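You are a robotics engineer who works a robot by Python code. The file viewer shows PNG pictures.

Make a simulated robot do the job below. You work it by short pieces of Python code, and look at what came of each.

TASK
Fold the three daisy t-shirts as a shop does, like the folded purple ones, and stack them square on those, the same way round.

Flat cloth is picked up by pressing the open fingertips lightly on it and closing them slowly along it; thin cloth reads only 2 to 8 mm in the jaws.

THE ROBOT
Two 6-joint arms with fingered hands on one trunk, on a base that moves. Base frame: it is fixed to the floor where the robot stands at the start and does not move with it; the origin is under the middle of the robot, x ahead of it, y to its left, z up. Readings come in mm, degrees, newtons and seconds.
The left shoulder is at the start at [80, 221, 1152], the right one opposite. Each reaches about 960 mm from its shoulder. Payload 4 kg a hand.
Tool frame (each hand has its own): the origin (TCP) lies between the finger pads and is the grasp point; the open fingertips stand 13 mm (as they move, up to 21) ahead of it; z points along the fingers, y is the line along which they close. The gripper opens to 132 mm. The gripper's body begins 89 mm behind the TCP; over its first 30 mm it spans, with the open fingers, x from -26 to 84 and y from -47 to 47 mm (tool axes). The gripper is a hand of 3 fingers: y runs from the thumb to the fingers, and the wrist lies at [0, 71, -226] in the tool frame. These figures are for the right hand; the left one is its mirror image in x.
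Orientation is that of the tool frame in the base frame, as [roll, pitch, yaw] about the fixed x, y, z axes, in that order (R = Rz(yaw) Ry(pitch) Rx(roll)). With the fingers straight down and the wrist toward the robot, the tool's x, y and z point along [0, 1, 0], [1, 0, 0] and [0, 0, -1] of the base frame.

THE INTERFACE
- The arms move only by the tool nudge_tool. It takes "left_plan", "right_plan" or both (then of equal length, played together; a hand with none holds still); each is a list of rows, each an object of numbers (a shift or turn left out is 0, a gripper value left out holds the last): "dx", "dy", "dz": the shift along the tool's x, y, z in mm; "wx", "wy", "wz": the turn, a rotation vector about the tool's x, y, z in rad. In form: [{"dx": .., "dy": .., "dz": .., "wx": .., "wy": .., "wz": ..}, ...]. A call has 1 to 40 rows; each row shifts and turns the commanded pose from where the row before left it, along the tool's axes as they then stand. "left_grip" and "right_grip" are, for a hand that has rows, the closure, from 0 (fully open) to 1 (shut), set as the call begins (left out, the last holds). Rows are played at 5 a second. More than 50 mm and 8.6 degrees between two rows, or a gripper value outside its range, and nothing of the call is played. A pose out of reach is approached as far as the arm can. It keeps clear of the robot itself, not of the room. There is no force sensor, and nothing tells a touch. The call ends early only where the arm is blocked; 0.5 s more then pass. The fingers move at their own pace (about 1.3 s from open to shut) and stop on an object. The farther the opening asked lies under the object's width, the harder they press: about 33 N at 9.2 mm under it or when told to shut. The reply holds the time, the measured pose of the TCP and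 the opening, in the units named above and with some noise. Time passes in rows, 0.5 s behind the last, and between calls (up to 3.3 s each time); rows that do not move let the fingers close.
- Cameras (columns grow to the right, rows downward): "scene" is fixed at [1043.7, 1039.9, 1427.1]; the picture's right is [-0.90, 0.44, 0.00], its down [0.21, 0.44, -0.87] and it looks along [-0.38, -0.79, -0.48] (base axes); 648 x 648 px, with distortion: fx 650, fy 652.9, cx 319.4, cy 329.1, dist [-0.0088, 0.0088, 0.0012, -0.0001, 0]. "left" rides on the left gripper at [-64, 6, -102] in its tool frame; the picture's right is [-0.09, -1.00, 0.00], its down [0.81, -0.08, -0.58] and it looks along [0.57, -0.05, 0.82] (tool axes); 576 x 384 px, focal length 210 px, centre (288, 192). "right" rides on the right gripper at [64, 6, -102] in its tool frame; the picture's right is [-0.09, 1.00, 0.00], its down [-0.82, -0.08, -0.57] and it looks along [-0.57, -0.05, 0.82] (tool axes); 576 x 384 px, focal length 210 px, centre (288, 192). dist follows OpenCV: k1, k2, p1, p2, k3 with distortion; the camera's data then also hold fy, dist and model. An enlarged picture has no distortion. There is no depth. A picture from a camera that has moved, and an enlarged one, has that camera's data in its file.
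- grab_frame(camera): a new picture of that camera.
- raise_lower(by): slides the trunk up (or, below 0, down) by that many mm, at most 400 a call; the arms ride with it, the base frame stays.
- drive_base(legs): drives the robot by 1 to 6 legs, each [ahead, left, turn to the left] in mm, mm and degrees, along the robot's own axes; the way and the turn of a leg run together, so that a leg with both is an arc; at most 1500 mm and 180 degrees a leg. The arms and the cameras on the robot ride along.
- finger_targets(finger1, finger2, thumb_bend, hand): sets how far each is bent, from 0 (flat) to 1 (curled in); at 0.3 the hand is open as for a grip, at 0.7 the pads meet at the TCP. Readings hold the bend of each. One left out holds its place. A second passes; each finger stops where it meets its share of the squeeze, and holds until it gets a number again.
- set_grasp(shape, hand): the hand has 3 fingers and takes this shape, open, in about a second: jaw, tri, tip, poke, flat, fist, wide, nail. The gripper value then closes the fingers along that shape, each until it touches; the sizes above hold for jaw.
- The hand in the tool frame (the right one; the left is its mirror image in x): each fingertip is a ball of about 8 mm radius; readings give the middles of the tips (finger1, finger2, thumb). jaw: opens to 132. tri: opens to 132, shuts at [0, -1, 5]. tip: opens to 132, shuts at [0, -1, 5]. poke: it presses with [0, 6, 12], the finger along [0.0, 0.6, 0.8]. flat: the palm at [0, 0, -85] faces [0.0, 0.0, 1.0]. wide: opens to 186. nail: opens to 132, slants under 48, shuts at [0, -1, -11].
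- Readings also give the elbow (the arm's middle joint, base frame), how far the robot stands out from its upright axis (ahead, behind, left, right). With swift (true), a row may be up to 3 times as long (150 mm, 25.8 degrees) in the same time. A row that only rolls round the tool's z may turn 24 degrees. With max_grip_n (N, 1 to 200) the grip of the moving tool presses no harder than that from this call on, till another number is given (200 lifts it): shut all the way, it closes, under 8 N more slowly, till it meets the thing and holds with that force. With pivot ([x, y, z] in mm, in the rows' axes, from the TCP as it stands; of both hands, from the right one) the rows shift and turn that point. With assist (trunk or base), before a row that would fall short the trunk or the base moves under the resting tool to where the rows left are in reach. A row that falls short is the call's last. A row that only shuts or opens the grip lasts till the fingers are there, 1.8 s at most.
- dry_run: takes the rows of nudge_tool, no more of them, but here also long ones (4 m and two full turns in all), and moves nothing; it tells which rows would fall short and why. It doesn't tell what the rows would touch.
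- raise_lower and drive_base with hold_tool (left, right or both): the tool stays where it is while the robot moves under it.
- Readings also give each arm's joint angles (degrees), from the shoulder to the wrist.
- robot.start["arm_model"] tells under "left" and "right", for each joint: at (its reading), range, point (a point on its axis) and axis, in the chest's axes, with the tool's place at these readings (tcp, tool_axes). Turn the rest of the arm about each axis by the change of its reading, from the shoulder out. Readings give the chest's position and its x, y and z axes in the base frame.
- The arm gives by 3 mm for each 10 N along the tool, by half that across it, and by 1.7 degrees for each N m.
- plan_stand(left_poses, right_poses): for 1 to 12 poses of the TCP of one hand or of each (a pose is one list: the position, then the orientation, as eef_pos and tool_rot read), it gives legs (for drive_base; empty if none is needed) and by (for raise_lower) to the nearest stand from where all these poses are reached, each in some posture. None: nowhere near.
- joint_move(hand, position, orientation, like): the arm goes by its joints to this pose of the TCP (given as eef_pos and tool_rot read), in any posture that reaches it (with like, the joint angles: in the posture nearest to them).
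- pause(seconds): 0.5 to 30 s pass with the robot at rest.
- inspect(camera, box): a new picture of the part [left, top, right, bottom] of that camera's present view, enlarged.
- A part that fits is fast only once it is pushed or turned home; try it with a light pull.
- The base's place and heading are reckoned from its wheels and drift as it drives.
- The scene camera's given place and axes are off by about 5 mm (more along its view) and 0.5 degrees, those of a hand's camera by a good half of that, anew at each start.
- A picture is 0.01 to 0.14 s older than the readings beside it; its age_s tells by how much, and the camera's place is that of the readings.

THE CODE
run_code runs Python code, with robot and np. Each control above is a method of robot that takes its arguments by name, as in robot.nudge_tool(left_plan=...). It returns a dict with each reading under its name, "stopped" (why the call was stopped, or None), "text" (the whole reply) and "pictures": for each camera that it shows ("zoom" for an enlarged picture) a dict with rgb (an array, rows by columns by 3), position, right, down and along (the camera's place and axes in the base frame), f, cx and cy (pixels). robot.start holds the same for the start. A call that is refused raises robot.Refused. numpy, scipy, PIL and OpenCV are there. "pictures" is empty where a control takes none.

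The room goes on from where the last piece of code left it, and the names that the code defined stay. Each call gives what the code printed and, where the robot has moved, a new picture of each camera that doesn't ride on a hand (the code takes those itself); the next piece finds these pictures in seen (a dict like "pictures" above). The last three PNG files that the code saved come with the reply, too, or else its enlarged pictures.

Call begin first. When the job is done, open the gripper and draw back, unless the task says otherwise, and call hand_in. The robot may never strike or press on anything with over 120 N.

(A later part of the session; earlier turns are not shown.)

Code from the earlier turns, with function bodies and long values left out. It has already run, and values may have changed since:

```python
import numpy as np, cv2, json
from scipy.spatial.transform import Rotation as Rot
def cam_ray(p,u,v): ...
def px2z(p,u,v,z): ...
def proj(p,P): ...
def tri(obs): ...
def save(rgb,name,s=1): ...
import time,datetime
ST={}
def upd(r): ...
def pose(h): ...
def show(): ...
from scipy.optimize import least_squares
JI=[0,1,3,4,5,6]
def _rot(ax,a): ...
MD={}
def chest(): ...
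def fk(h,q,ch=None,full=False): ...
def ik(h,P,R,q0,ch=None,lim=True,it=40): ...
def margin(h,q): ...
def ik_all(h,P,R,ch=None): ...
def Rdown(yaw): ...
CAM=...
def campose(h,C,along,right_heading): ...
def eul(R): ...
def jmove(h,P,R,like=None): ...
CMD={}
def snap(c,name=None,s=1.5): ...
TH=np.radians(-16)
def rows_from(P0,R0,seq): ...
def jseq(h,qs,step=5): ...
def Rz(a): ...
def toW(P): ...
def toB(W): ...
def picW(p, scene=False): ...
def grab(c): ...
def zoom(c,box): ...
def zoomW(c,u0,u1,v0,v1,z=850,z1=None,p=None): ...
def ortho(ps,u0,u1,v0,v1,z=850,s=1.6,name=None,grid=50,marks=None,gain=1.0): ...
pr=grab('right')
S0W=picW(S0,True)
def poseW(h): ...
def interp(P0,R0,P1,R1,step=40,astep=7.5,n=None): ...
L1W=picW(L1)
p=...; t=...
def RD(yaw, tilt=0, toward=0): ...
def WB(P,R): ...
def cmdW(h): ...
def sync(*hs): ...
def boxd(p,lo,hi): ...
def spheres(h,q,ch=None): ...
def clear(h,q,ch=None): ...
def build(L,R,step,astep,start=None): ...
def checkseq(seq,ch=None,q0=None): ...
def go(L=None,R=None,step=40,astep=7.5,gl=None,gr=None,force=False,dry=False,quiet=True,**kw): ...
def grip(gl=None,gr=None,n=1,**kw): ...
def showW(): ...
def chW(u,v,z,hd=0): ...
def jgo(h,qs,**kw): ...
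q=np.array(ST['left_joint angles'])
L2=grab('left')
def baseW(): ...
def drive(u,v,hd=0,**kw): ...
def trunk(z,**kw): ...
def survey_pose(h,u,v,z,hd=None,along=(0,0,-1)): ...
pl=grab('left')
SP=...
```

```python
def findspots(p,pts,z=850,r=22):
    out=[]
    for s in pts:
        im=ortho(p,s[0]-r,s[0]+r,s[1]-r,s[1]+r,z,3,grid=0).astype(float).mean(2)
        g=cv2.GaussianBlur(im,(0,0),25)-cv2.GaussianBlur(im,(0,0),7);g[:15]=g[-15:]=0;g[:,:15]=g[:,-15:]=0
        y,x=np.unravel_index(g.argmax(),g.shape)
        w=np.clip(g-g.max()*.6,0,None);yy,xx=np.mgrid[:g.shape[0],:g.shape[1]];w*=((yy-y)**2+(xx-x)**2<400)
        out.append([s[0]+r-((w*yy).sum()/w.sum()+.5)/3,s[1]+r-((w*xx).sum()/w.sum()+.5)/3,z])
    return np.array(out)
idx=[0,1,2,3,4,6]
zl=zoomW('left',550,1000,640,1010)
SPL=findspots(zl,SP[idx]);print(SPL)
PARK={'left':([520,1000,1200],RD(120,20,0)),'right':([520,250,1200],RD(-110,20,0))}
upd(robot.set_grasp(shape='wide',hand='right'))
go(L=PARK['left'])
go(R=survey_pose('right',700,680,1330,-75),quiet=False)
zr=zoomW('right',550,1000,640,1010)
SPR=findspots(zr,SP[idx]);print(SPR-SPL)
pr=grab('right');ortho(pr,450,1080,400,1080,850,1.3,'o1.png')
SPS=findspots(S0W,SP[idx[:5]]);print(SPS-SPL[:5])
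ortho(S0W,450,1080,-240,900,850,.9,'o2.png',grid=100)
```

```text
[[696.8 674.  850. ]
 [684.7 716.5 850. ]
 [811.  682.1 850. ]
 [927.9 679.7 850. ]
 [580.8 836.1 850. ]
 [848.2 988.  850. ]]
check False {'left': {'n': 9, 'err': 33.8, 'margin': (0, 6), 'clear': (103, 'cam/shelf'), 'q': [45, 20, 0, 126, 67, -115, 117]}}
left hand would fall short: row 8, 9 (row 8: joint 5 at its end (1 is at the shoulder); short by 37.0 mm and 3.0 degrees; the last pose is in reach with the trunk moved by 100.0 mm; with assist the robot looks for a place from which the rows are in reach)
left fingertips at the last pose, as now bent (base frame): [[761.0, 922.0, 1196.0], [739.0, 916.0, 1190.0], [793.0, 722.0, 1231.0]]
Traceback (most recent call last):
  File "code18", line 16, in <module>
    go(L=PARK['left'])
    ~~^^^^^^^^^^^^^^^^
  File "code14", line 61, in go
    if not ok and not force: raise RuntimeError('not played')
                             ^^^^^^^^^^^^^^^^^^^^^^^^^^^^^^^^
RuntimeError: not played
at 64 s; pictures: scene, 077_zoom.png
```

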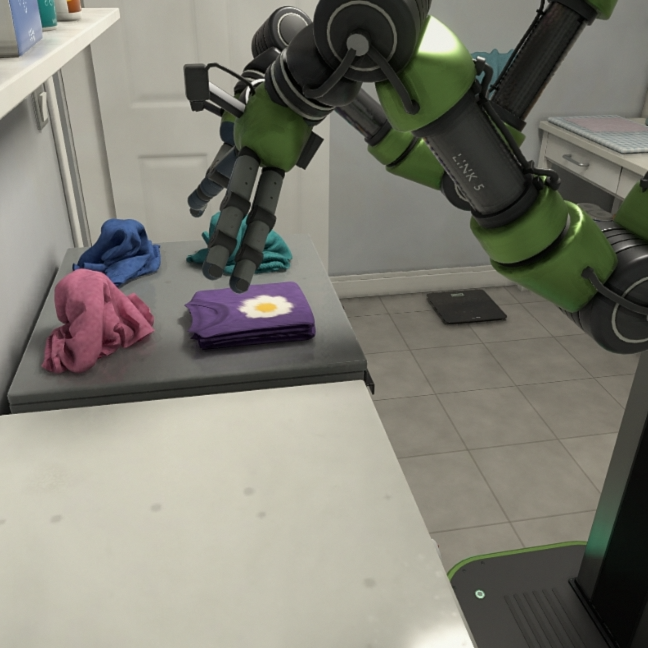

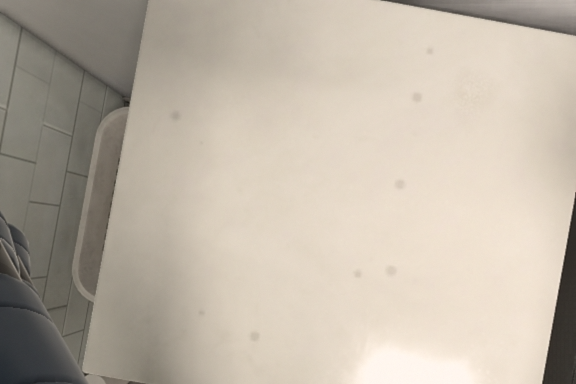

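```python
NAT=np.array([0,25,0,90,30,-80,115.])
def play(seq,gl=None,gr=None,force=False,quiet=True,**kw):
    ok,info=checkseq(seq)
    if not ok or not quiet: print('check',ok,info)
    if not ok and not force: raise RuntimeError('not played')
    rows={h:rows_from(*CMD[h],seq[h]) for h in seq};n=len(next(iter(rows.values())))
    for i in range(0,n,40):
        a={h+'_plan':rows[h][i:i+40] for h in rows}
        if not force and not kw.get('swift'):
            t=robot.dry_run(**a)['text']
            if 'fall short' in t: print(t);raise RuntimeError('not played')
        if gl is not None: a['left_grip']=gl
        if gr is not None: a['right_grip']=gr
        r=upd(robot.nudge_tool(**a,**kw))
        for h in rows: CMD[h]=seq[h][min(i+40,n)-1]
        if r['stopped']:
            print('STOPPED',r['stopped'],r['text'][:300]);sync(*rows);raise RuntimeError('stopped')
    for h in rows:
        d=pose(h)[0]-CMD[h][0]
        if np.linalg.norm(d)>5: print('dev',h,d@Rz(TH))
    return r
def go(L=None,R=None,step=40,astep=7.5,dry=False,**kw):
    seq=build(L,R,step,astep)
    if dry:
        ok,info=checkseq(seq);print(ok,info);return ok
    return play(seq,**kw)
def goj(L=None,R=None,step=42,astep=7.5,dry=False,**kw):
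    tg={}
    for h,w in(('left',L),('right',R)):
        if w is None: continue
        qa,_=ik(h,*CMD[h],ST[h+'_joint angles'])
        if len(w)==7: qb=np.array(w,float)
        else:
            qb,e=ik(h,*WB(*w),NAT)
            if e>2e-3: raise RuntimeError('no ik %s %s'%(h,qb))
        tg[h]=(qa,qb)
    n=1
    while True:
        seq={h:[fk(h,a+(b-a)*k/n) for k in range(n+1)] for h,(a,b) in tg.items()}
        for h in seq: seq[h][0]=CMD[h]
        if all(np.linalg.norm(x[0]-y[0])<step and np.degrees(Rot.from_matrix(x[1].T@y[1]).magnitude())<astep for s in seq.values() for x,y in zip(s[:-1],s[1:])): break
        n+=1
        if n>150: raise RuntimeError('path')
    seq={h:s[1:] for h,s in seq.items()}
    if dry:
        ok,info=checkseq(seq);print(ok,info);return ok
    return play(seq,**kw)
def trim(*hs):
    # let the tracked command agree with the measured pose (free air only)
    for h in hs or('left','right'): CMD[h]=pose(h)
PARK={'left':[62,15,0,115,25,-90,110],'right':[30,15,0,115,25,-90,110]}
sync()
goj(L=PARK['left'])
goj(R=survey_pose('right',700,680,1330,-75),quiet=False)
zr=zoomW('right',550,1000,640,1010)
SPR=findspots(zr,SP[idx]);print(SPR-SPL)
pr=grab('right');ortho(pr,450,1080,400,1080,850,1.3,'o1.png')
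SPS=findspots(S0W,SP[idx[:5]]);print(SPS-SPL[:5])
ortho(S0W,450,1080,-240,900,850,.9,'o2.png',grid=100);showW()
```

```text
check True {'right': {'n': 9, 'err': 0.0, 'margin': (21, 0), 'clear': (71, 'cam/shelf'), 'q': [-27, 35, 0, 98, 33, -94, 98]}}
[[-1.9 -1.7  0. ]
 [-1.8 -2.5  0. ]
 [-2.9 -1.8  0. ]
 [-4.2 -1.   0. ]
 [-1.4 -3.9  0. ]
 [-4.3 -4.1  0. ]]
[[ -0.6 -12.1   0. ]
 [ -0.8 -11.9   0. ]
 [ -0.4 -11.7   0. ]
 [  0.  -11.5   0. ]
 [ -1.1 -11.7   0. ]]
left [ 407.4 1263.2 1121.8] cmd [ 407.  1263.1 1120.1] yaw 174 z [  1.  50. -87.] gap 186.0 q [ 62.  15. 116.  25. -91. 110.]
right [ 704.6  681.4 1208.4] cmd [ 706.1  681.3 1209.7] yaw -71 z [ 56.  14. -82.] gap 185.9 q [-27.  34.  99.  33. -94.  98.]
t 70.3 base [ 58.1 568.1] -0.1 chest z 1481.1
at 70 s; pictures: scene, o1.png, o2.png
```

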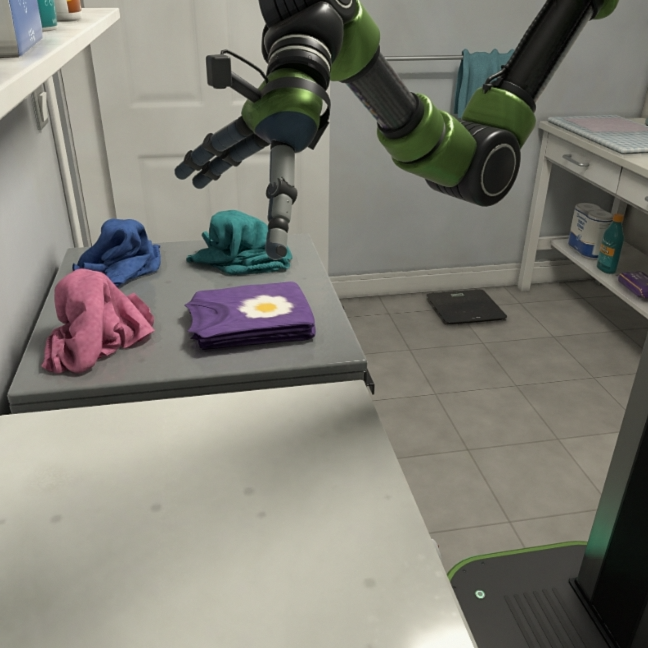

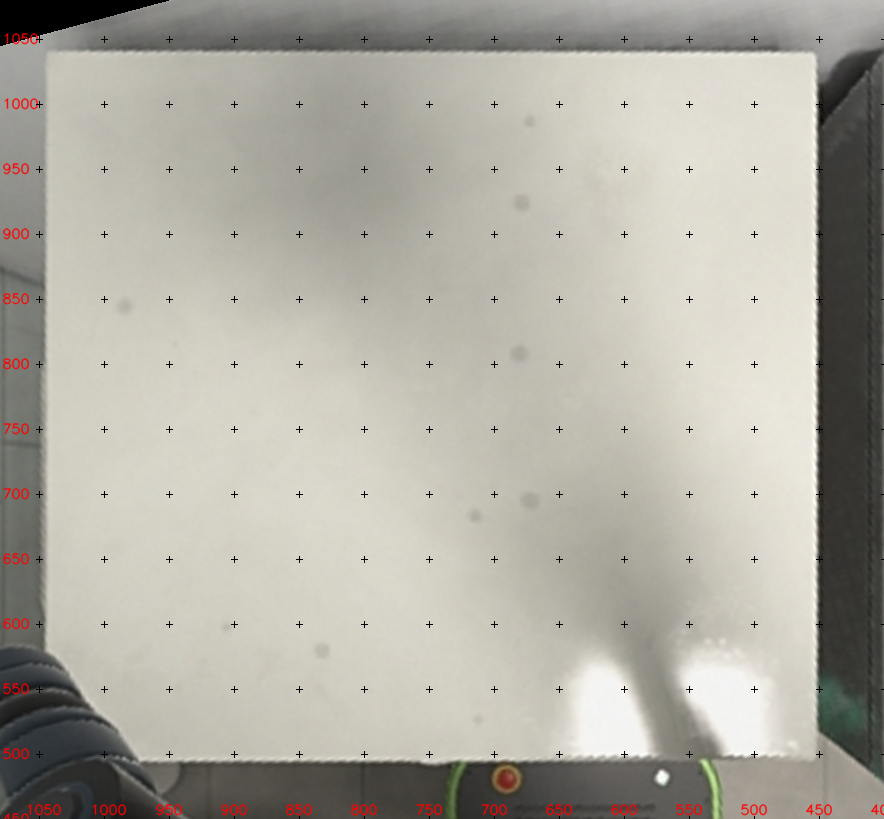

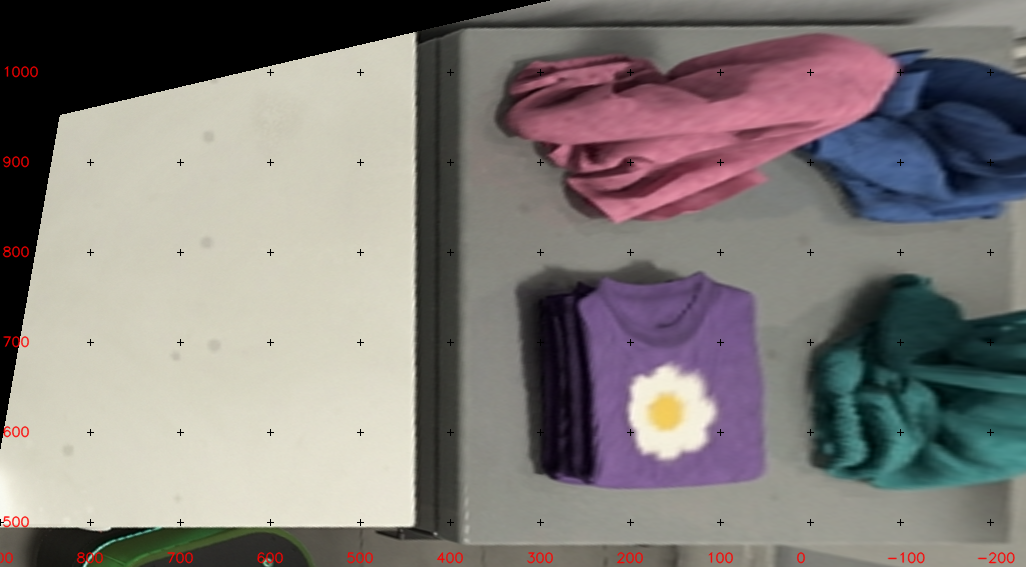

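```python
ps=grab('scene')
P,R=poseW('right');tips=np.array([P+R@np.array(t) for t in ST['right_fingertips']]);print(proj(ps,tips))
zz=zoom('scene',[160,140,320,280]);im=zz['rgb'].copy()
for x,y in proj(zz,tips): cv2.circle(im,(int(x),int(y)),int(8*zz['f']/650),(255,0,0),1)
save(im,'z1.png')
SPm=(SPL+SPR)/2
obs=[(SPm[i],proj(S0W,SPS[i])[0]) for i in range(5)]+[(np.array([496,450,850.]),np.array([363.5,380.5])),(np.array([1042,-203,850.]),np.array([66,249.])),(np.array([476,-203,850.]),np.array([308,234.]))]
def scam(x,p):
    q=dict(p);M=Rot.from_rotvec(np.radians(x[3:])).as_matrix();q['position']=p['position']+x[:3]
    for k in('right','down','along'): q[k]=M@p[k]
    return q
res=least_squares(lambda x:np.r_[np.concatenate([(proj(scam(x,S0W),P)[0]-u)/(0.7 if i<5 else 2) for i,(P,u) in enumerate(obs)]),x[:3]/5,x[3:]/.5],np.zeros(6))
print(np.round(res.x,2).tolist(),res.fun)
SX=res.x
_picW=picW
def picW(p,scene=False):
    q=_picW(p,scene);return scam(SX,q) if scene else q
goj(R=survey_pose('right',640,0,1220,-120),quiet=False)
pr=grab('right');zr=zoomW('right',510,800,-190,50,850,950,pr)
save(zr['rgb'],'z2.png',1.8);ortho([pr,zr],500,820,-200,60,870,3,'o1.png')
T_r=zr
```

```text
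[[183.  178. ]
 [202.1 187.3]
 [275.6 255.7]]
[2.79, 5.35, -1.91, 0.16, 0.13, -0.19] [-0.1  0.2 -0.1  0.  -0.2 -0.  -0.   0.3  0.3  0.  -0.7 -0.8  1.3 -0.4
 -0.  -0.4  0.6  1.1 -0.4  0.3  0.3 -0.4]
check True {'right': {'n': 19, 'err': 0.0, 'margin': (18, 15), 'clear': (35, 'cam/shelf'), 'q': [44, 24, 0, 95, 46, -97, 73]}}
at 75 s; pictures: scene, z1.png, z2.png, o1.png
```

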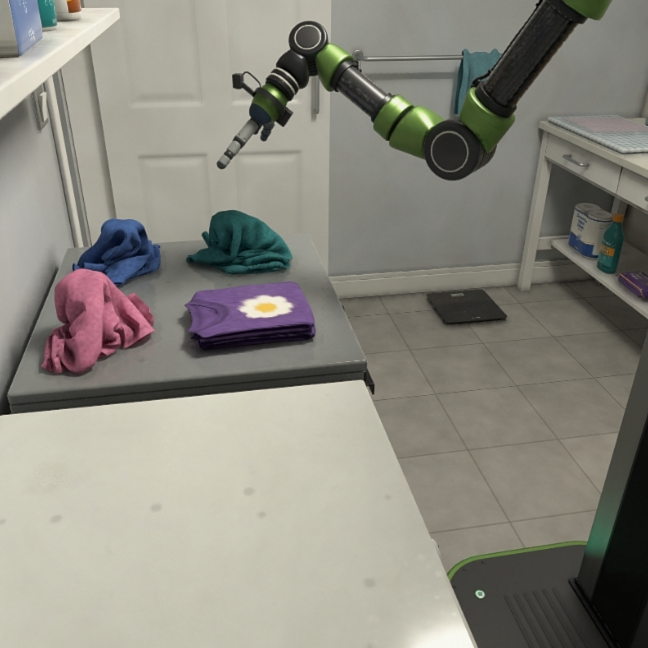

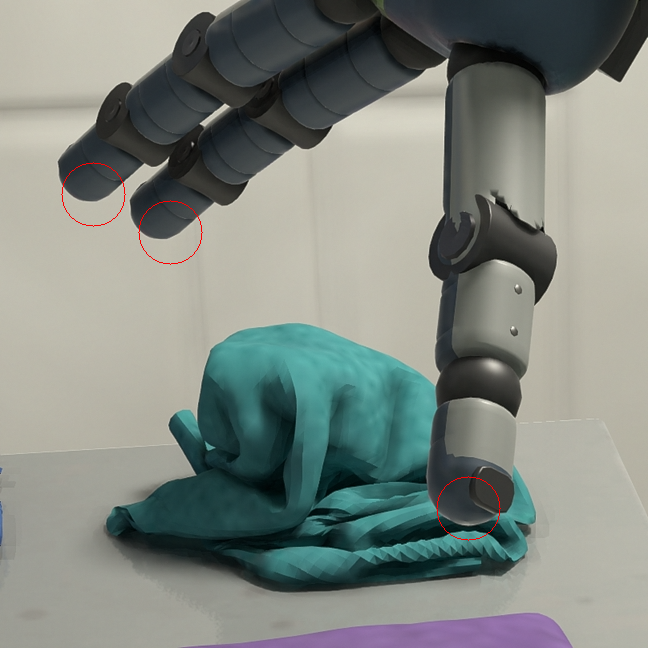

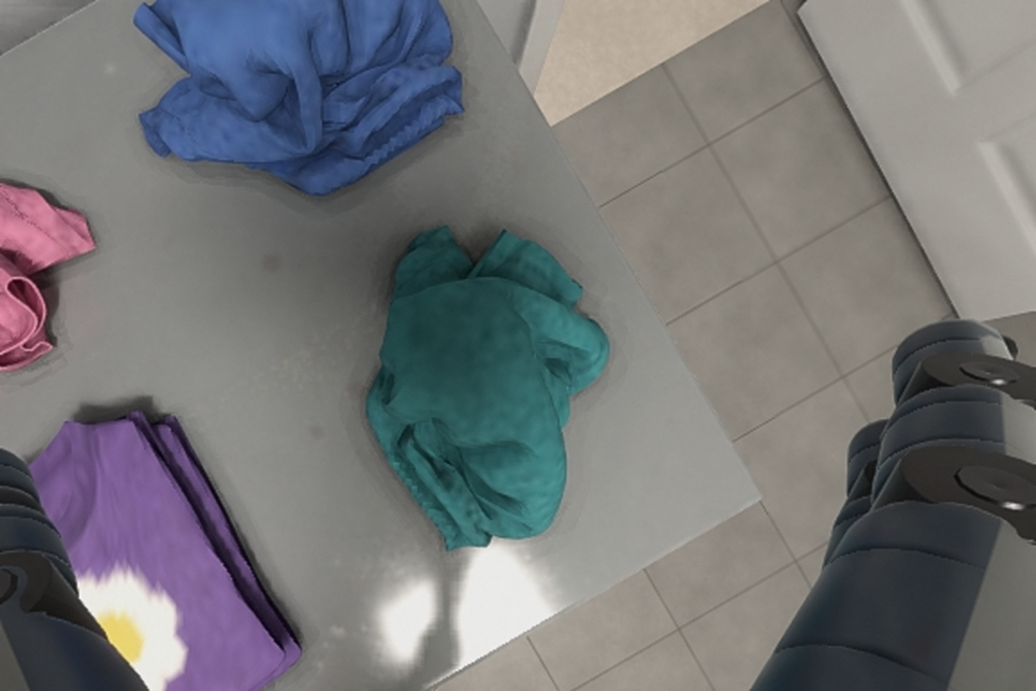

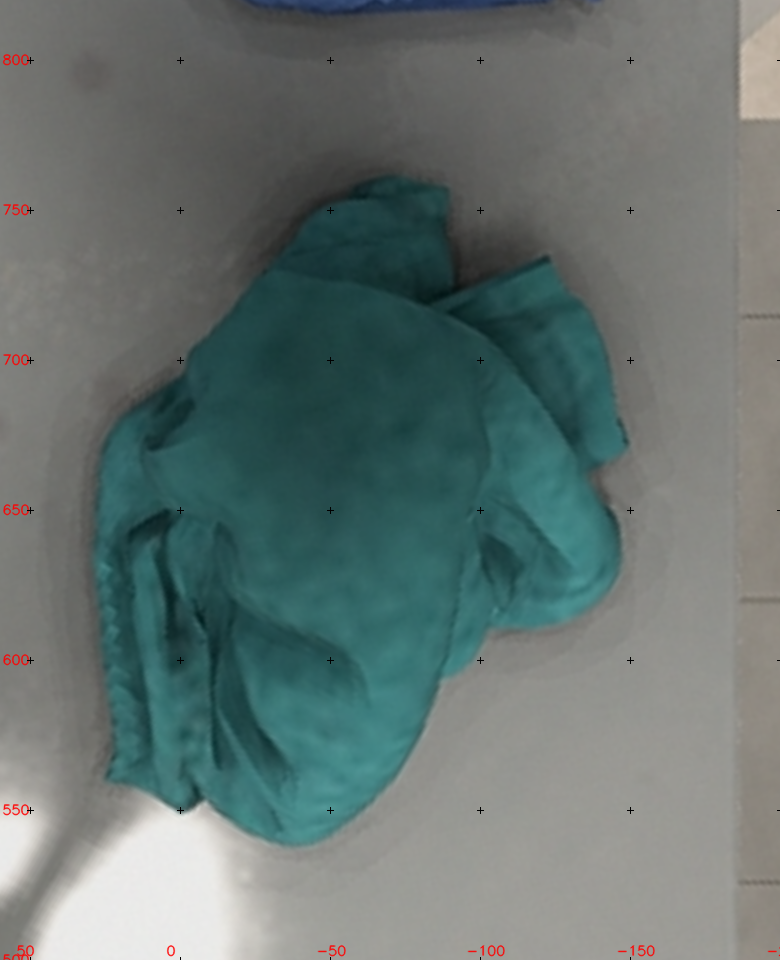

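```python
print(tri([(T_r,505/1.8,230/1.8),(scam(SX,zz),178,413)]))
upd(robot.set_grasp(shape='jaw',hand='right'))
def RT(yaw,tilt,toward):
    # closing line stays level; fingers lean about it, to the side nearer to heading 'toward'
    s=np.sin(np.radians(toward-yaw));return RD(yaw,tilt,yaw+(90 if s>0 else -90))
Rg=RT(-155,15,-40)
goj(R=([690,-115,1040],Rg),gr=0.35,quiet=False)
go(R=([697,-128,868],Rg),step=20)
showW()
p=grab('right');save(p['rgb'],'right.png',1.5)
t=time.time()
grip(gr=1.0,n=8,max_grip_n=20);print(time.time()-t,ST['right_finger_gap'],ST['right_fingertips'])
go(R=([685,-110,1000],Rg),step=20);print(time.time()-t)
showW()
p=grab('right');save(p['rgb'],'right2.png',1.5)
```

```text
(array([ 726.6, -111.4,  903.1]), [1.4, 1.4])
check True {'right': {'n': 7, 'err': 0.0, 'margin': (21, 0), 'clear': (164, 'flange/shelf'), 'q': [43, 45, 0, 53, 33, -72, 103]}}
check False {'right': {'n': 9, 'err': 52.5, 'margin': (0, 5), 'clear': (69, 'thumb/tops'), 'q': [44, 58, 0, 2, 46, -41, 78]}}
Traceback (most recent call last):
  File "code21", line 9, in <module>
    go(R=([697,-128,868],Rg),step=20)
    ~~^^^^^^^^^^^^^^^^^^^^^^^^^^^^^^^
  File "code19", line 27, in go
    return play(seq,**kw)
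  File "code19", line 6, in play
    if not ok and not force: raise RuntimeError('not played')
                             ^^^^^^^^^^^^^^^^^^^^^^^^^^^^^^^^
RuntimeError: not played
at 78 s; pictures: scene
```

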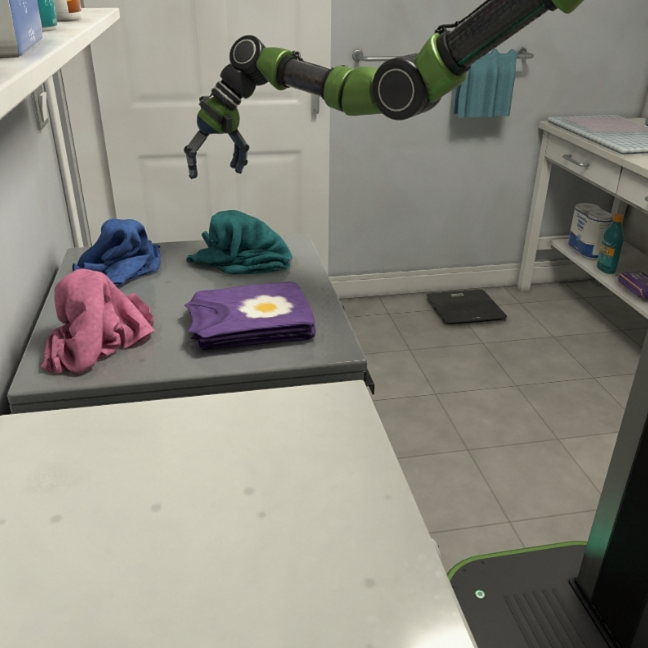

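```python
trunk(1350,hold_tool='right');showW()
go(R=([697,-124,870],Rg),step=20,quiet=False)
p=grab('right');save(p['rgb'],'right.png',1.5)
t=time.time()
grip(gr=1.0,n=8,max_grip_n=20);print(time.time()-t,ST['right_finger_gap'],ST['right_fingertips'])
go(R=([685,-110,1000],Rg),step=20);print(time.time()-t)
showW()
p=grab('right');save(p['rgb'],'right2.png',1.5)
```

```text
left [ 407.6 1261.9  993.4] cmd [ 407.6 1261.9  993.4] yaw 174 z [  1.  50. -87.] gap 186.0 q [ 62.  15. 116.  25. -90. 110.]
right [ 690.2 -116.7 1041.7] cmd [ 690.2 -116.7 1041.7] yaw -155 z [ 11. -24. -97.] gap 84.6 q [ 44.  50.  66.  32. -87. 112.]
t 80.8 base [ 58.1 568.1] -0.1 chest z 1353.0
check True {'right': {'n': 9, 'err': 0.0, 'margin': (30, 0), 'clear': (53, 'fing/tops'), 'q': [44, 49, 0, 40, 36, -64, 97]}}
62.50229024887085 8.4 [[12.1, 11.0, 4.5], [-11.7, 20.7, 5.3], [0.3, -9.8, 4.0]]
119.8177855014801
left [ 405.9 1261.   993.5] cmd [ 407.6 1261.9  993.4] yaw 174 z [  1.  50. -87.] gap 186.0 q [ 62.  15. 116.  25. -90. 110.]
right [ 682.8 -109.8  997.3] cmd [ 685. -110. 1000.] yaw -155 z [ 11. -23. -97.] gap 0.1 q [ 44.  46.  66.  32. -84. 111.]
t 89.2 base [ 58.1 568.1] -0.1 chest z 1353.0
at 89 s; pictures: scene, right.png, right2.png
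```

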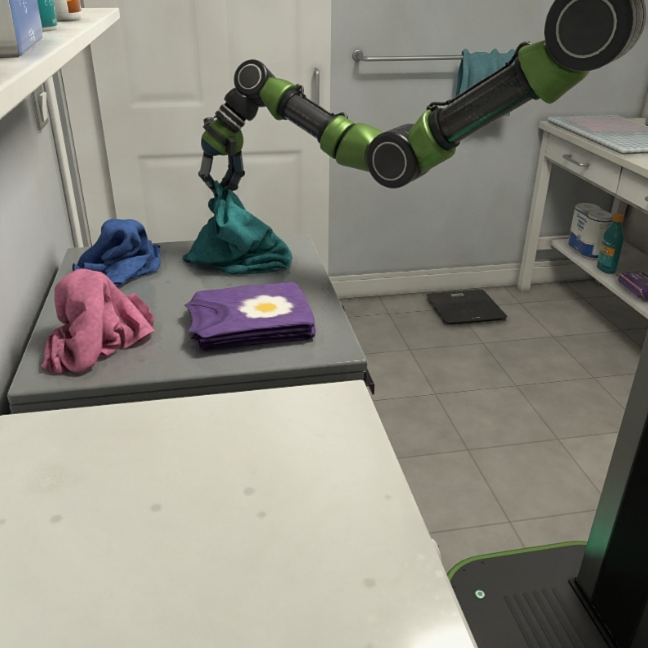

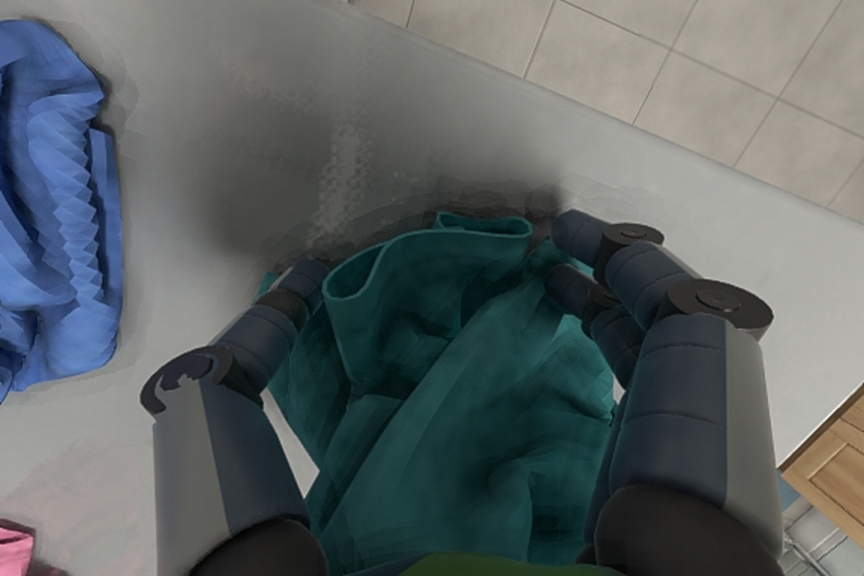

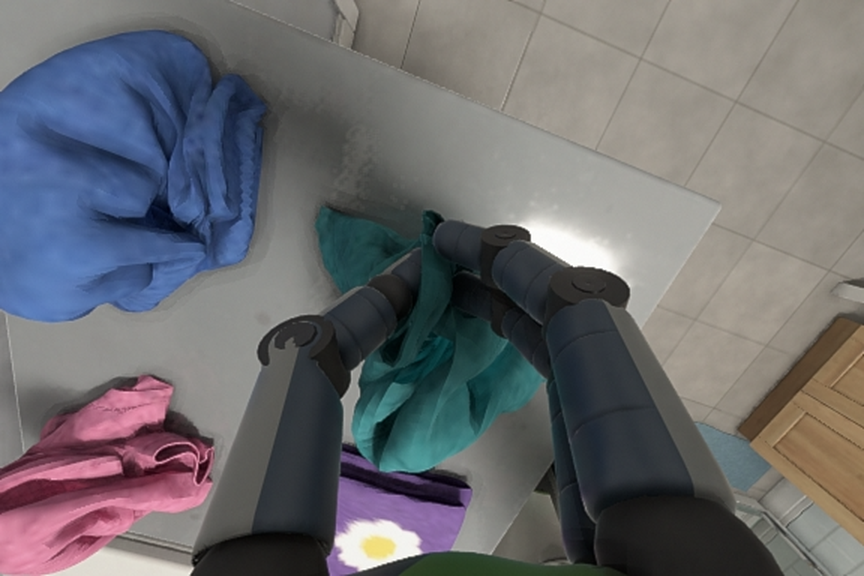

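```python
def ikp(h,W,wr=(30,-75,115),ch=None):
    P=toB(W)
    f=lambda x:fk(h,np.r_[x[0],x[1],0,x[2],wr],ch)[0]-P
    r=least_squares(f,[0,30,80],bounds=([-107,-66,2],[107,124,147]))
    q=np.r_[r.x[0],r.x[1],0,r.x[2],wr]
    if np.linalg.norm(r.fun)>1: print('ikp miss',r.fun)
    return q
def now(): return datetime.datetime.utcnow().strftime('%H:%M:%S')
q=ikp('right',[640,-60,1430],(25,-70,115));print(q,Rz(TH).T@fk('right',q)[1][:,2]*100)
t=time.time();t0=ST['time']
goj(R=q,quiet=False,step=48,astep=8.2)
print(time.time()-t,ST['time']-t0,now());showW()
```

```text
[ 40.6  45.9   0.  121.2  25.  -70.  115. ] [ 61.1 -76.3 -21.3]
check True {'right': {'n': 10, 'err': 0.0, 'margin': (26, 9), 'clear': (98, 'thumb/shelf'), 'q': [41, 46, 0, 121, 25, -70, 115]}}
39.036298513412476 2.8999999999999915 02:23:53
left [ 406.1 1261.1  993.3] cmd [ 407.6 1261.9  993.4] yaw 174 z [  1.  50. -87.] gap 186.0 q [ 62.  15. 116.  25. -90. 110.]
right [ 640.3  -60.7 1428.9] cmd [ 640.  -60. 1430.] yaw -148 z [ 61. -76. -22.] gap 0.1 q [ 41.  46. 121.  25. -70. 115.]
t 92.1 base [ 58.1 568.1] -0.1 chest z 1353.0
at 92 s; pictures: scene
```

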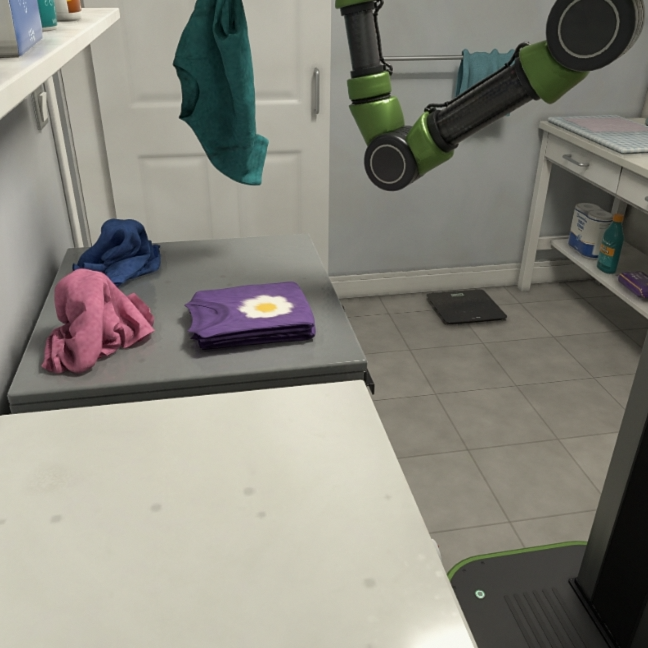

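```python
q=ikp('right',[680,640,1330],(25,-80,115));print(q,Rz(TH).T@fk('right',q)[1][:,2]*100)
t=time.time();t0=ST['time']
goj(R=q,quiet=False,step=48,astep=8.2)
print(time.time()-t,ST['time']-t0,now());showW()
zz=zoom('scene',[60,20,500,500]);save(zz['rgb'],'z1.png',1.4)
p=grab('right');save(p['rgb'],'right.png',1.5)
print(time.time()-t)
```

```text
[-26.7  37.4   0.  126.3  25.  -80.  115. ] [ 88.5  23.6 -40.2]
check True {'right': {'n': 16, 'err': 0.0, 'margin': (21, 13), 'clear': (47, 'tip/shelf'), 'q': [-27, 37, 0, 126, 25, -80, 115]}}
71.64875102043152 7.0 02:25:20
left [ 407.  1262.5  993. ] cmd [ 407.6 1261.9  993.4] yaw 174 z [  1.  50. -87.] gap 186.0 q [ 62.  15. 116.  25. -90. 110.]
right [ 681.1  640.7 1330. ] cmd [ 680.  640. 1330.] yaw -85 z [ 89.  23. -40.] gap 0.1 q [-26.  37. 127.  25. -80. 115.]
t 99.1 base [ 58.1 568.1] -0.1 chest z 1353.2
87.16101956367493
at 101 s; pictures: scene, z1.png, right.png
```

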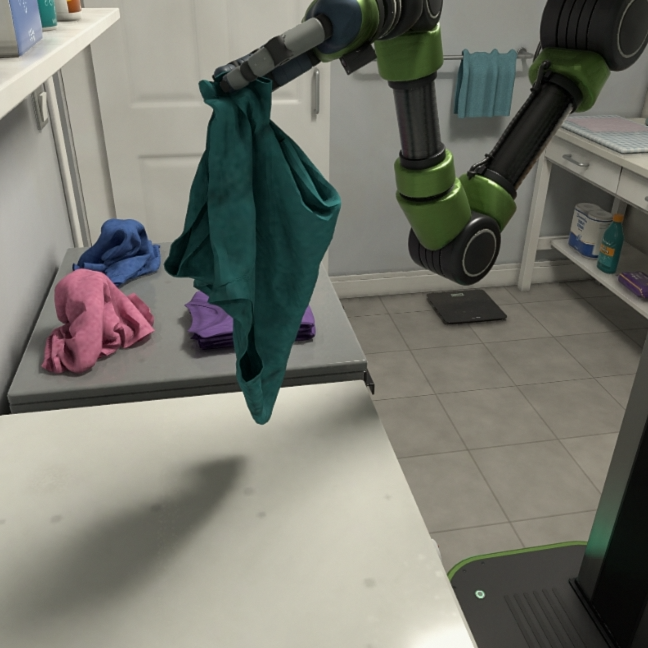

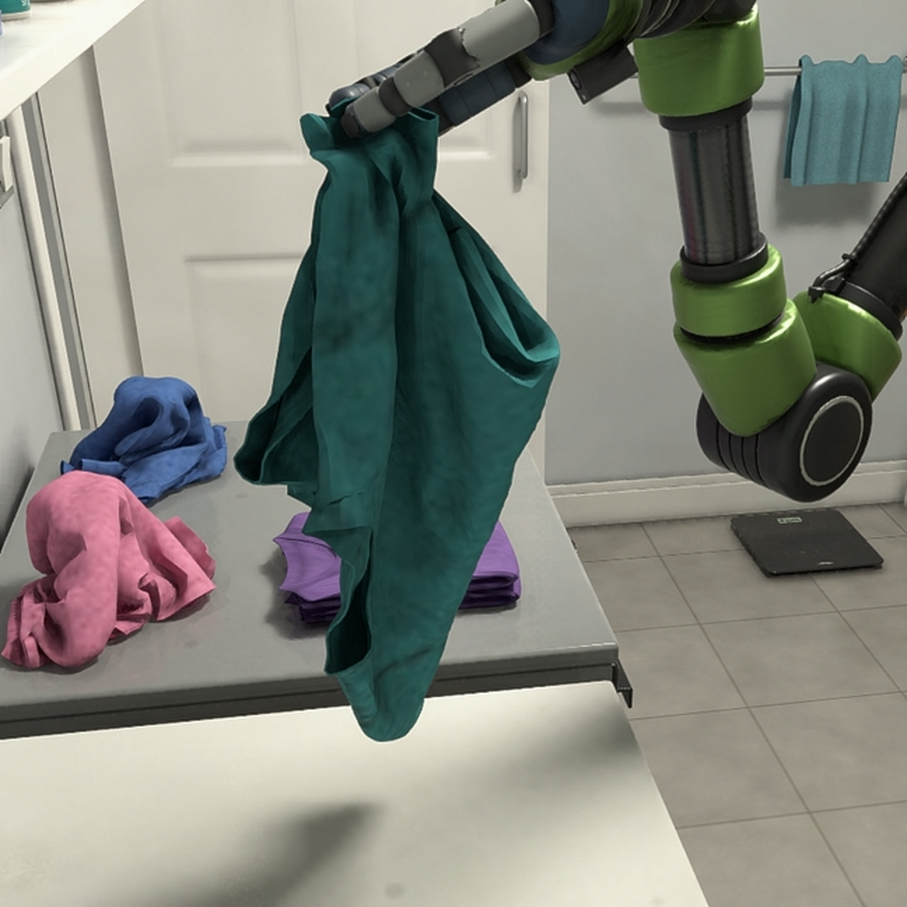

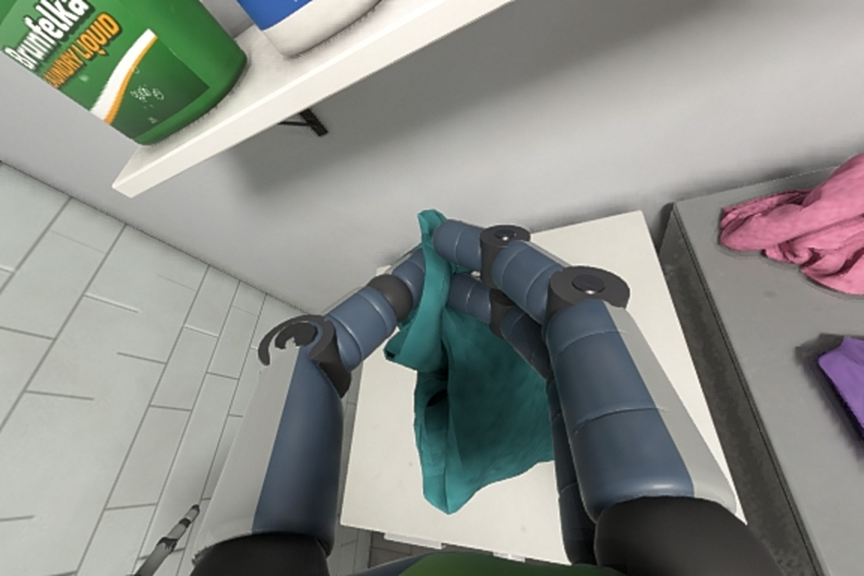

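```python
def px2v(p,x,y,v):
    o,d=cam_ray(p,x,y);return o+d*(v-o[1])/d[1]
def px2u(p,x,y,u):
    o,d=cam_ray(p,x,y);return o+d*(u-o[0])/d[0]
for a in[(390,740),(558,355),(236,465),(330,665)]: print(px2v(zz,a[0]/1.4,a[1]/1.4,640))
def armsep(ql,qr,ch=None):
    A=spheres('left',ql,ch);B=spheres('right',qr,ch)
    return min((round(np.linalg.norm(a[1]-b[1])-a[2]-b[2]),a[0]+'/'+b[0]) for a in A for b in B)
for C,al in(([420,900,1150],[0.7,-0.7,-0.2]),([450,950,1150],[0.6,-0.75,-0.3]),([400,850,1150],[0.75,-0.6,-0.25])):
  for hd in(-135,45):
    P,R=campose('left',C,al,hd);print(C,hd,P,[np.round(q[JI]).astype(int).tolist() for q in ik_all('left',*WB(P,R))])
```

```text
[691.1 640.  949. ]
[ 583.9  640.  1201.4]
[ 766.8  640.  1148. ]
[ 725.   640.  1010.5]
[420, 900, 1150] -135 [ 503.3  815.  1131.1] []
[420, 900, 1150] 45 [ 503.6  818.1 1121.2] []
[450, 950, 1150] -135 [ 522.   858.4 1119. ] []
[450, 950, 1150] 45 [ 521.7  862.1 1109.2] [[30, 10, 145, 25, -104, -144], [30, 10, 145, -155, 104, 36]]
[400, 850, 1150] -135 [ 491.2  775.3 1124.5] [[37, -12, 121, 111, -111, 7]]
[400, 850, 1150] 45 [ 490.9  779.  1114.8] []
at 101 s; pictures: none, as the robot has not moved
```

```python
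def qfull(x): return np.array([x[0],x[1],0,x[2],x[3],x[4],x[5]])
def camW(h,q,ch=None):
    P,R=fk(h,q,ch);return toW(P+R@CAM[h]['p']),Rz(TH).T@R@CAM[h]['R']
def lookq(h,C,T,wpos=1.0):
    C=np.array(C,float);T=np.array(T,float)
    lo=MD[h]['rng'][JI,0]+12;hi=MD[h]['rng'][JI,1]-12;lo[4]=-103;hi[4]=-15;lo[3]=-90;hi[3]=90;lo[5]=0
    def f(x):
        c,Rc=camW(h,qfull(x));d=T-c;d/=np.linalg.norm(d)
        return np.r_[(c-C)/50*wpos,(Rc.T@d-np.array([0,-.17,.985]))*20,(x[3:]-[30,-70,110])/150]
    r=least_squares(f,np.clip(NAT[JI],lo+1,hi-1),bounds=(lo,hi));q=qfull(r.x)
    return q
for C in([450,950,1150],[520,1000,1200],[420,900,1250]):
    q=lookq('left',C,[690,640,1100]);print(np.round(q),camW('left',q)[0],camW('left',q)[1][:,2]*100,toW(fk('left',q)[0]),clear('left',q),armsep(q,ST['right_joint angles']))
```

```text
[ 44. -10.   0. 135.  90. -59. 148.] [ 485.7  973.6 1128.6] [ 40.  -91.6   2.9] [ 538.2  865.1 1130. ] (236, 'fing/tops') (265, 'elbow/elbow')
[ 45.   5.   0. 133.  89. -70. 150.] [ 519.9  999.  1200.2] [ 28.2 -94.5 -16.3] [ 558.7  886.8 1179. ] (241, 'elbow/tops') (249, 'thumb/thumb')
[ 37.   3.   0. 135.  90. -68. 135.] [ 537.4  947.8 1221.2] [ 26.9 -91.8 -29.2] [ 574.8  838.8 1185.7] (242, 'elbow/tops') (195, 'thumb/thumb')
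at 101 s; pictures: none, as the robot has not moved
```

```python
q=lookq('left',[520,1020,1200],[690,640,1100])
t=time.time()
goj(L=q,step=48,astep=8.2)
pl=grab('left');save(pl['rgb'],'left.png',1.7)
zl=zoomW('left',560,790,640,641,930,1350,pl);save(zl['rgb'],'z2.png',1.7)
print(time.time()-t,now());showW()
```

```text
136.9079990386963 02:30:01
left [ 556.2  907.2 1181.5] cmd [ 557.   905.8 1180.9] yaw 176 z [ 68. -60. -42.] gap 186.0 q [ 48.   8. 131.  90. -72. 154.]
right [ 681.4  640.8 1330.1] cmd [ 680.  640. 1330.] yaw -84 z [ 88.  24. -40.] gap 0.1 q [-27.  37. 127.  25. -80. 115.]
t 108.1 base [ 58.1 568.1] -0.1 chest z 1352.8
at 108 s; pictures: scene, left.png, z2.png
```

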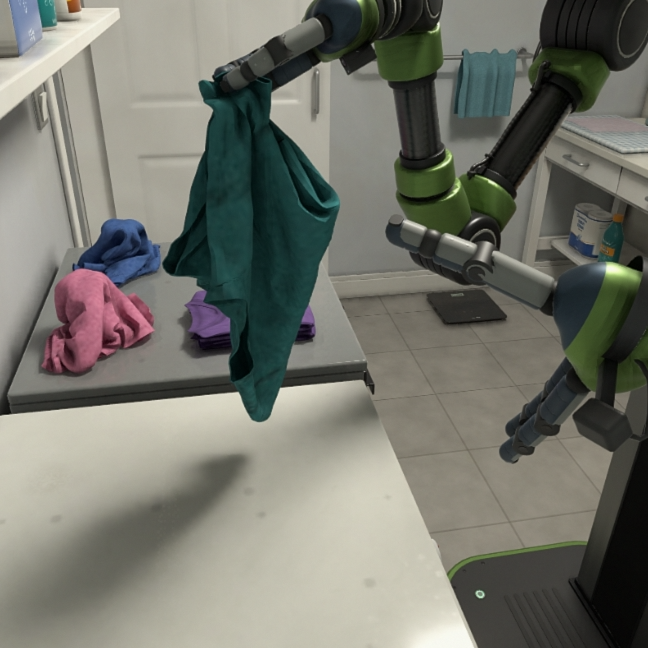

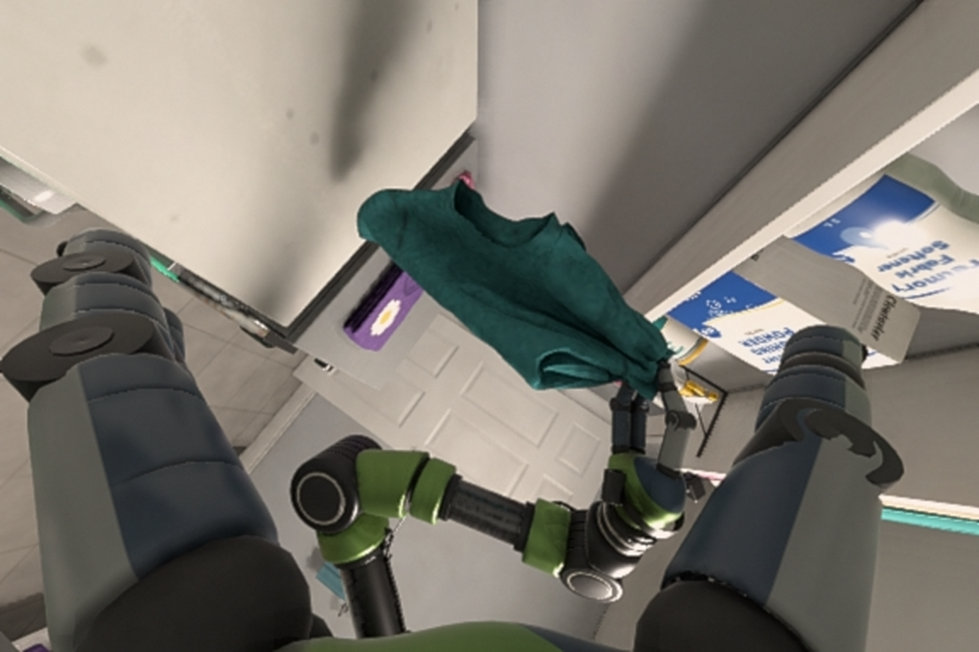

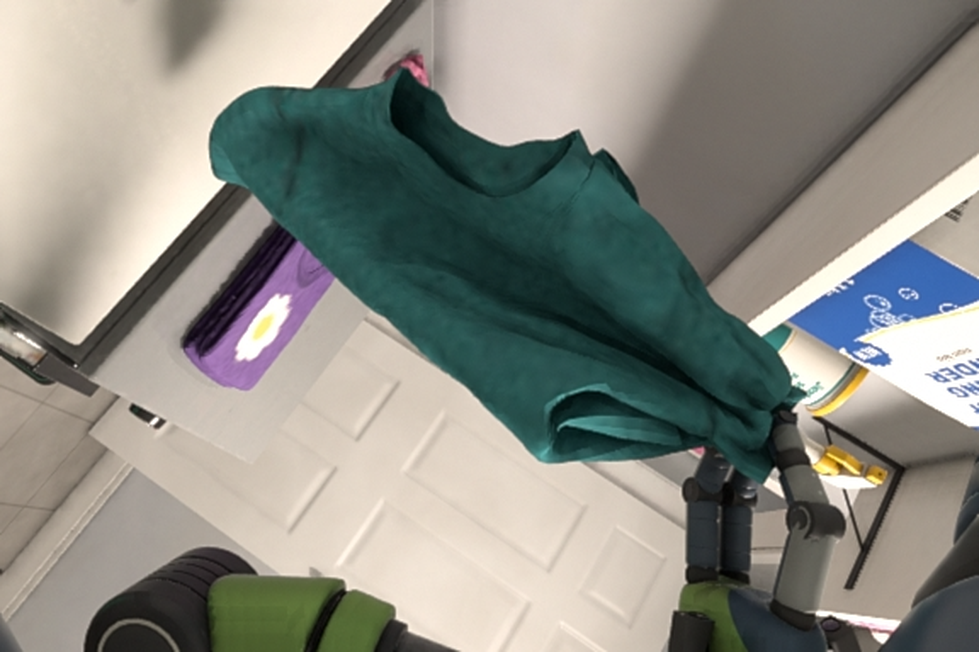

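```python
zs=zoom('scene',[150,230,350,430]);save(zs['rgb'],'z1.png',1.4)
pr=grab('right');zr=zoom('right',[200,150,420,350]);save(zr['rgb'],'z2.png',1.7)
ZL=zl
print(ST['time'],now())
```

```text
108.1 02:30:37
at 108 s; pictures: z1.png, z2.png
```

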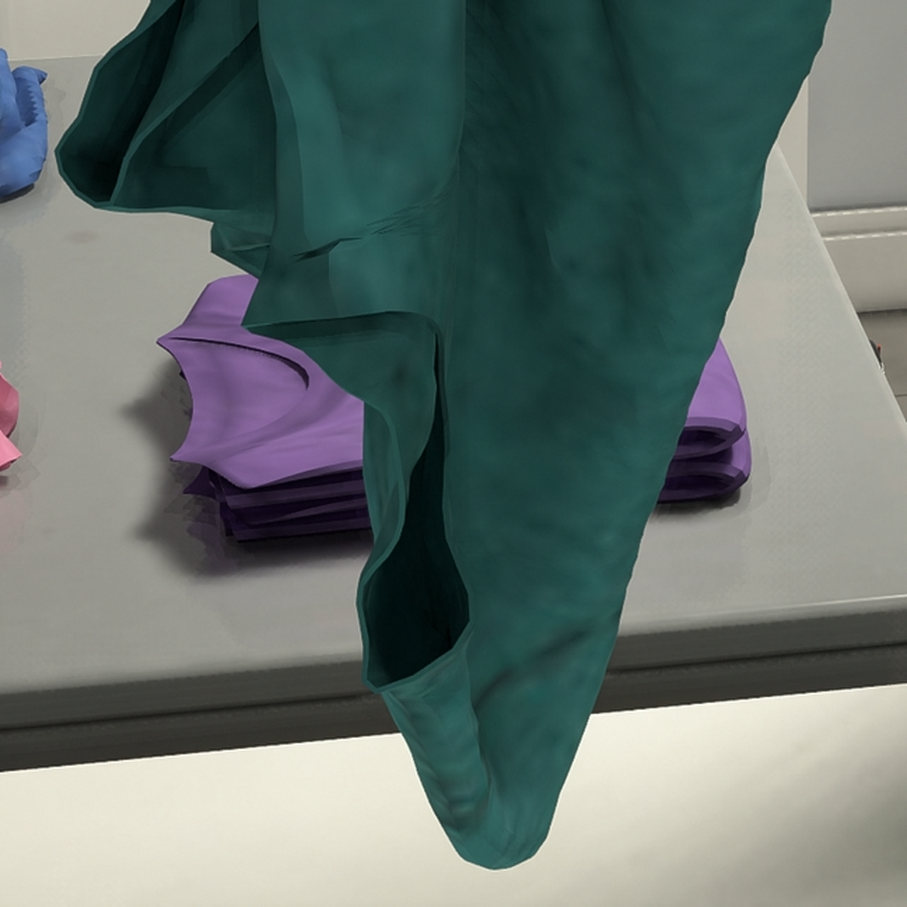

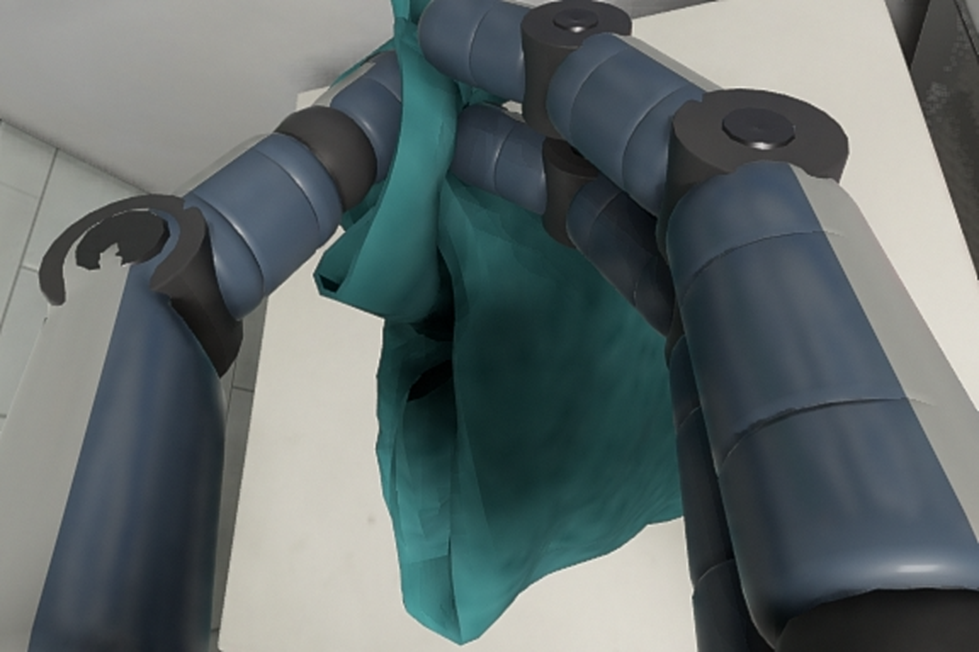

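```python
for n,a,b in[('lowcollar',(378,692),(403,70)),('upcollar',(243,327),(577,131)),('lowest',(497,868),(210,140)),('crease',(480,700),(300,135)),('crease2',(600,625),(288,200))]:
    print(n,*tri([(zs,a[0]/1.4,a[1]/1.4),(ZL,b[0]/1.7,b[1]/1.7)]))
```

```text
lowcollar [ 706.8  737.7 1056.6] [0.5, 0.5]
upcollar [ 729.1  734.4 1148. ] [0.7, 0.7]
lowest [672.2 590.1 896.6] [2.7, 2.7]
crease [679.6 660.6 996.3] [3.6, 3.6]
crease2 [ 645.9  643.2 1006.9] [1.6, 1.6]
at 108 s; pictures: none, as the robot has not moved
```

```python
def unit(v): v=np.array(v,float);return v/np.linalg.norm(v)
def graspq(h,T,close,appr,wc=6,wa=2,ch=None,seeds=None):
    T=np.array(T,float);close=unit(close);appr=unit(appr)
    lo=MD[h]['rng'][JI,0]+8;hi=MD[h]['rng'][JI,1]-8;hi[4]=-12;lo[3]=-130;hi[3]=130;lo[2]=15;lo[5]=-60
    def f(x):
        P,R=fk(h,qfull(x),ch);R=Rz(TH).T@R
        return np.r_[(toW(P)-T),wc*np.cross(R[:,1],close),wa*(R[:,2]-appr),(x[3:]-[30,-70,110])/250]
    best=None
    for s in seeds or[NAT,[30,10,0,110,80,-70,150],[0,25,0,90,-30,-70,140],[0,25,0,90,50,-95,40]]:
        r=least_squares(f,np.clip(np.array(s,float)[JI],lo+1,hi-1),bounds=(lo,hi))
        if best is None or r.cost<best.cost: best=r
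    q=qfull(best.x);P,R=fk(h,q,ch);R=Rz(TH).T@R
    print(h,'q',np.round(q[JI]),'P',toW(P),'y',np.round(R[:,1]*100),'z',np.round(R[:,2]*100),clear(h,q,ch))
    return q,R
T=[685,680,1020]
for cl,ap in(([1,-.25,0],[0,-1,-.2]),([1,0,0.2],[0.1,-1,-.5]),([1,-.1,.1],[0,-1,0])):
    q,R=graspq('left',T,cl,ap);print(armsep(q,ST['right_joint angles']))
```

```text
left q [ 11.  36.  36. 114. -87. 164.] P [ 685.  680. 1020.] y [-94.  28. -18.] z [-33. -88.  34.] (9, 'wrist/tops')
(232, 'elbow/elbow')
left q [ 14.  18.  76. 102. -65. 164.] P [ 685.  680. 1020.] y [-94.   0. -33.] z [  -0. -100.    0.] (74, 'wrist/tops')
(234, 'elbow/elbow')
left q [ 12.  25.  55. 117. -75. 164.] P [ 685.  680. 1020.] y [-97.   8. -22.] z [-15. -94.  32.] (11, 'wrist/tops')
(228, 'elbow/elbow')
at 108 s; pictures: none, as the robot has not moved
```

```python
t=time.time();t0=ST['time']
q,Rl=graspq('left',[686,676,1022],[1,0,0.25],[0.1,-1,-.3])
Pg=np.array([686,676,1022.])
upd(robot.set_grasp(shape='jaw',hand='left'))
go(L=[(Pg-Rl[:,2]*130+[0,0,10],Rl),(Pg,Rl)],step=[45,30],gl=0.35,quiet=False)
pl=grab('left');save(pl['rgb'],'left.png',1.5)
print(time.time()-t,ST['time']-t0,now());showW()
```

```text
left q [ 13.  18.  77. 102. -64. 164.] P [ 686.  676. 1022.] y [-94.  -0. -33.] z [   0. -100.    1.] (74, 'wrist/tops')
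check True {'left': {'n': 14, 'err': 0.0, 'margin': (7, 5), 'clear': (74, 'wrist/tops'), 'q': [13, 18, 0, 77, 102, -64, 164]}}
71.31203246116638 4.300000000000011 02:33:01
left [ 688.3  677.1 1024.7] cmd [ 686.  676. 1022.] yaw -179 z [   1. -100.    1.] gap 85.7 q [ 13.  18.  78. 102. -64. 164.]
right [ 681.1  640.4 1330. ] cmd [ 680.  640. 1330.] yaw -85 z [ 88.  24. -40.] gap 0.1 q [-27.  37. 127.  25. -80. 115.]
t 112.4 base [ 58.1 568.1] -0.1 chest z 1353.6
at 113 s; pictures: scene, left.png
```

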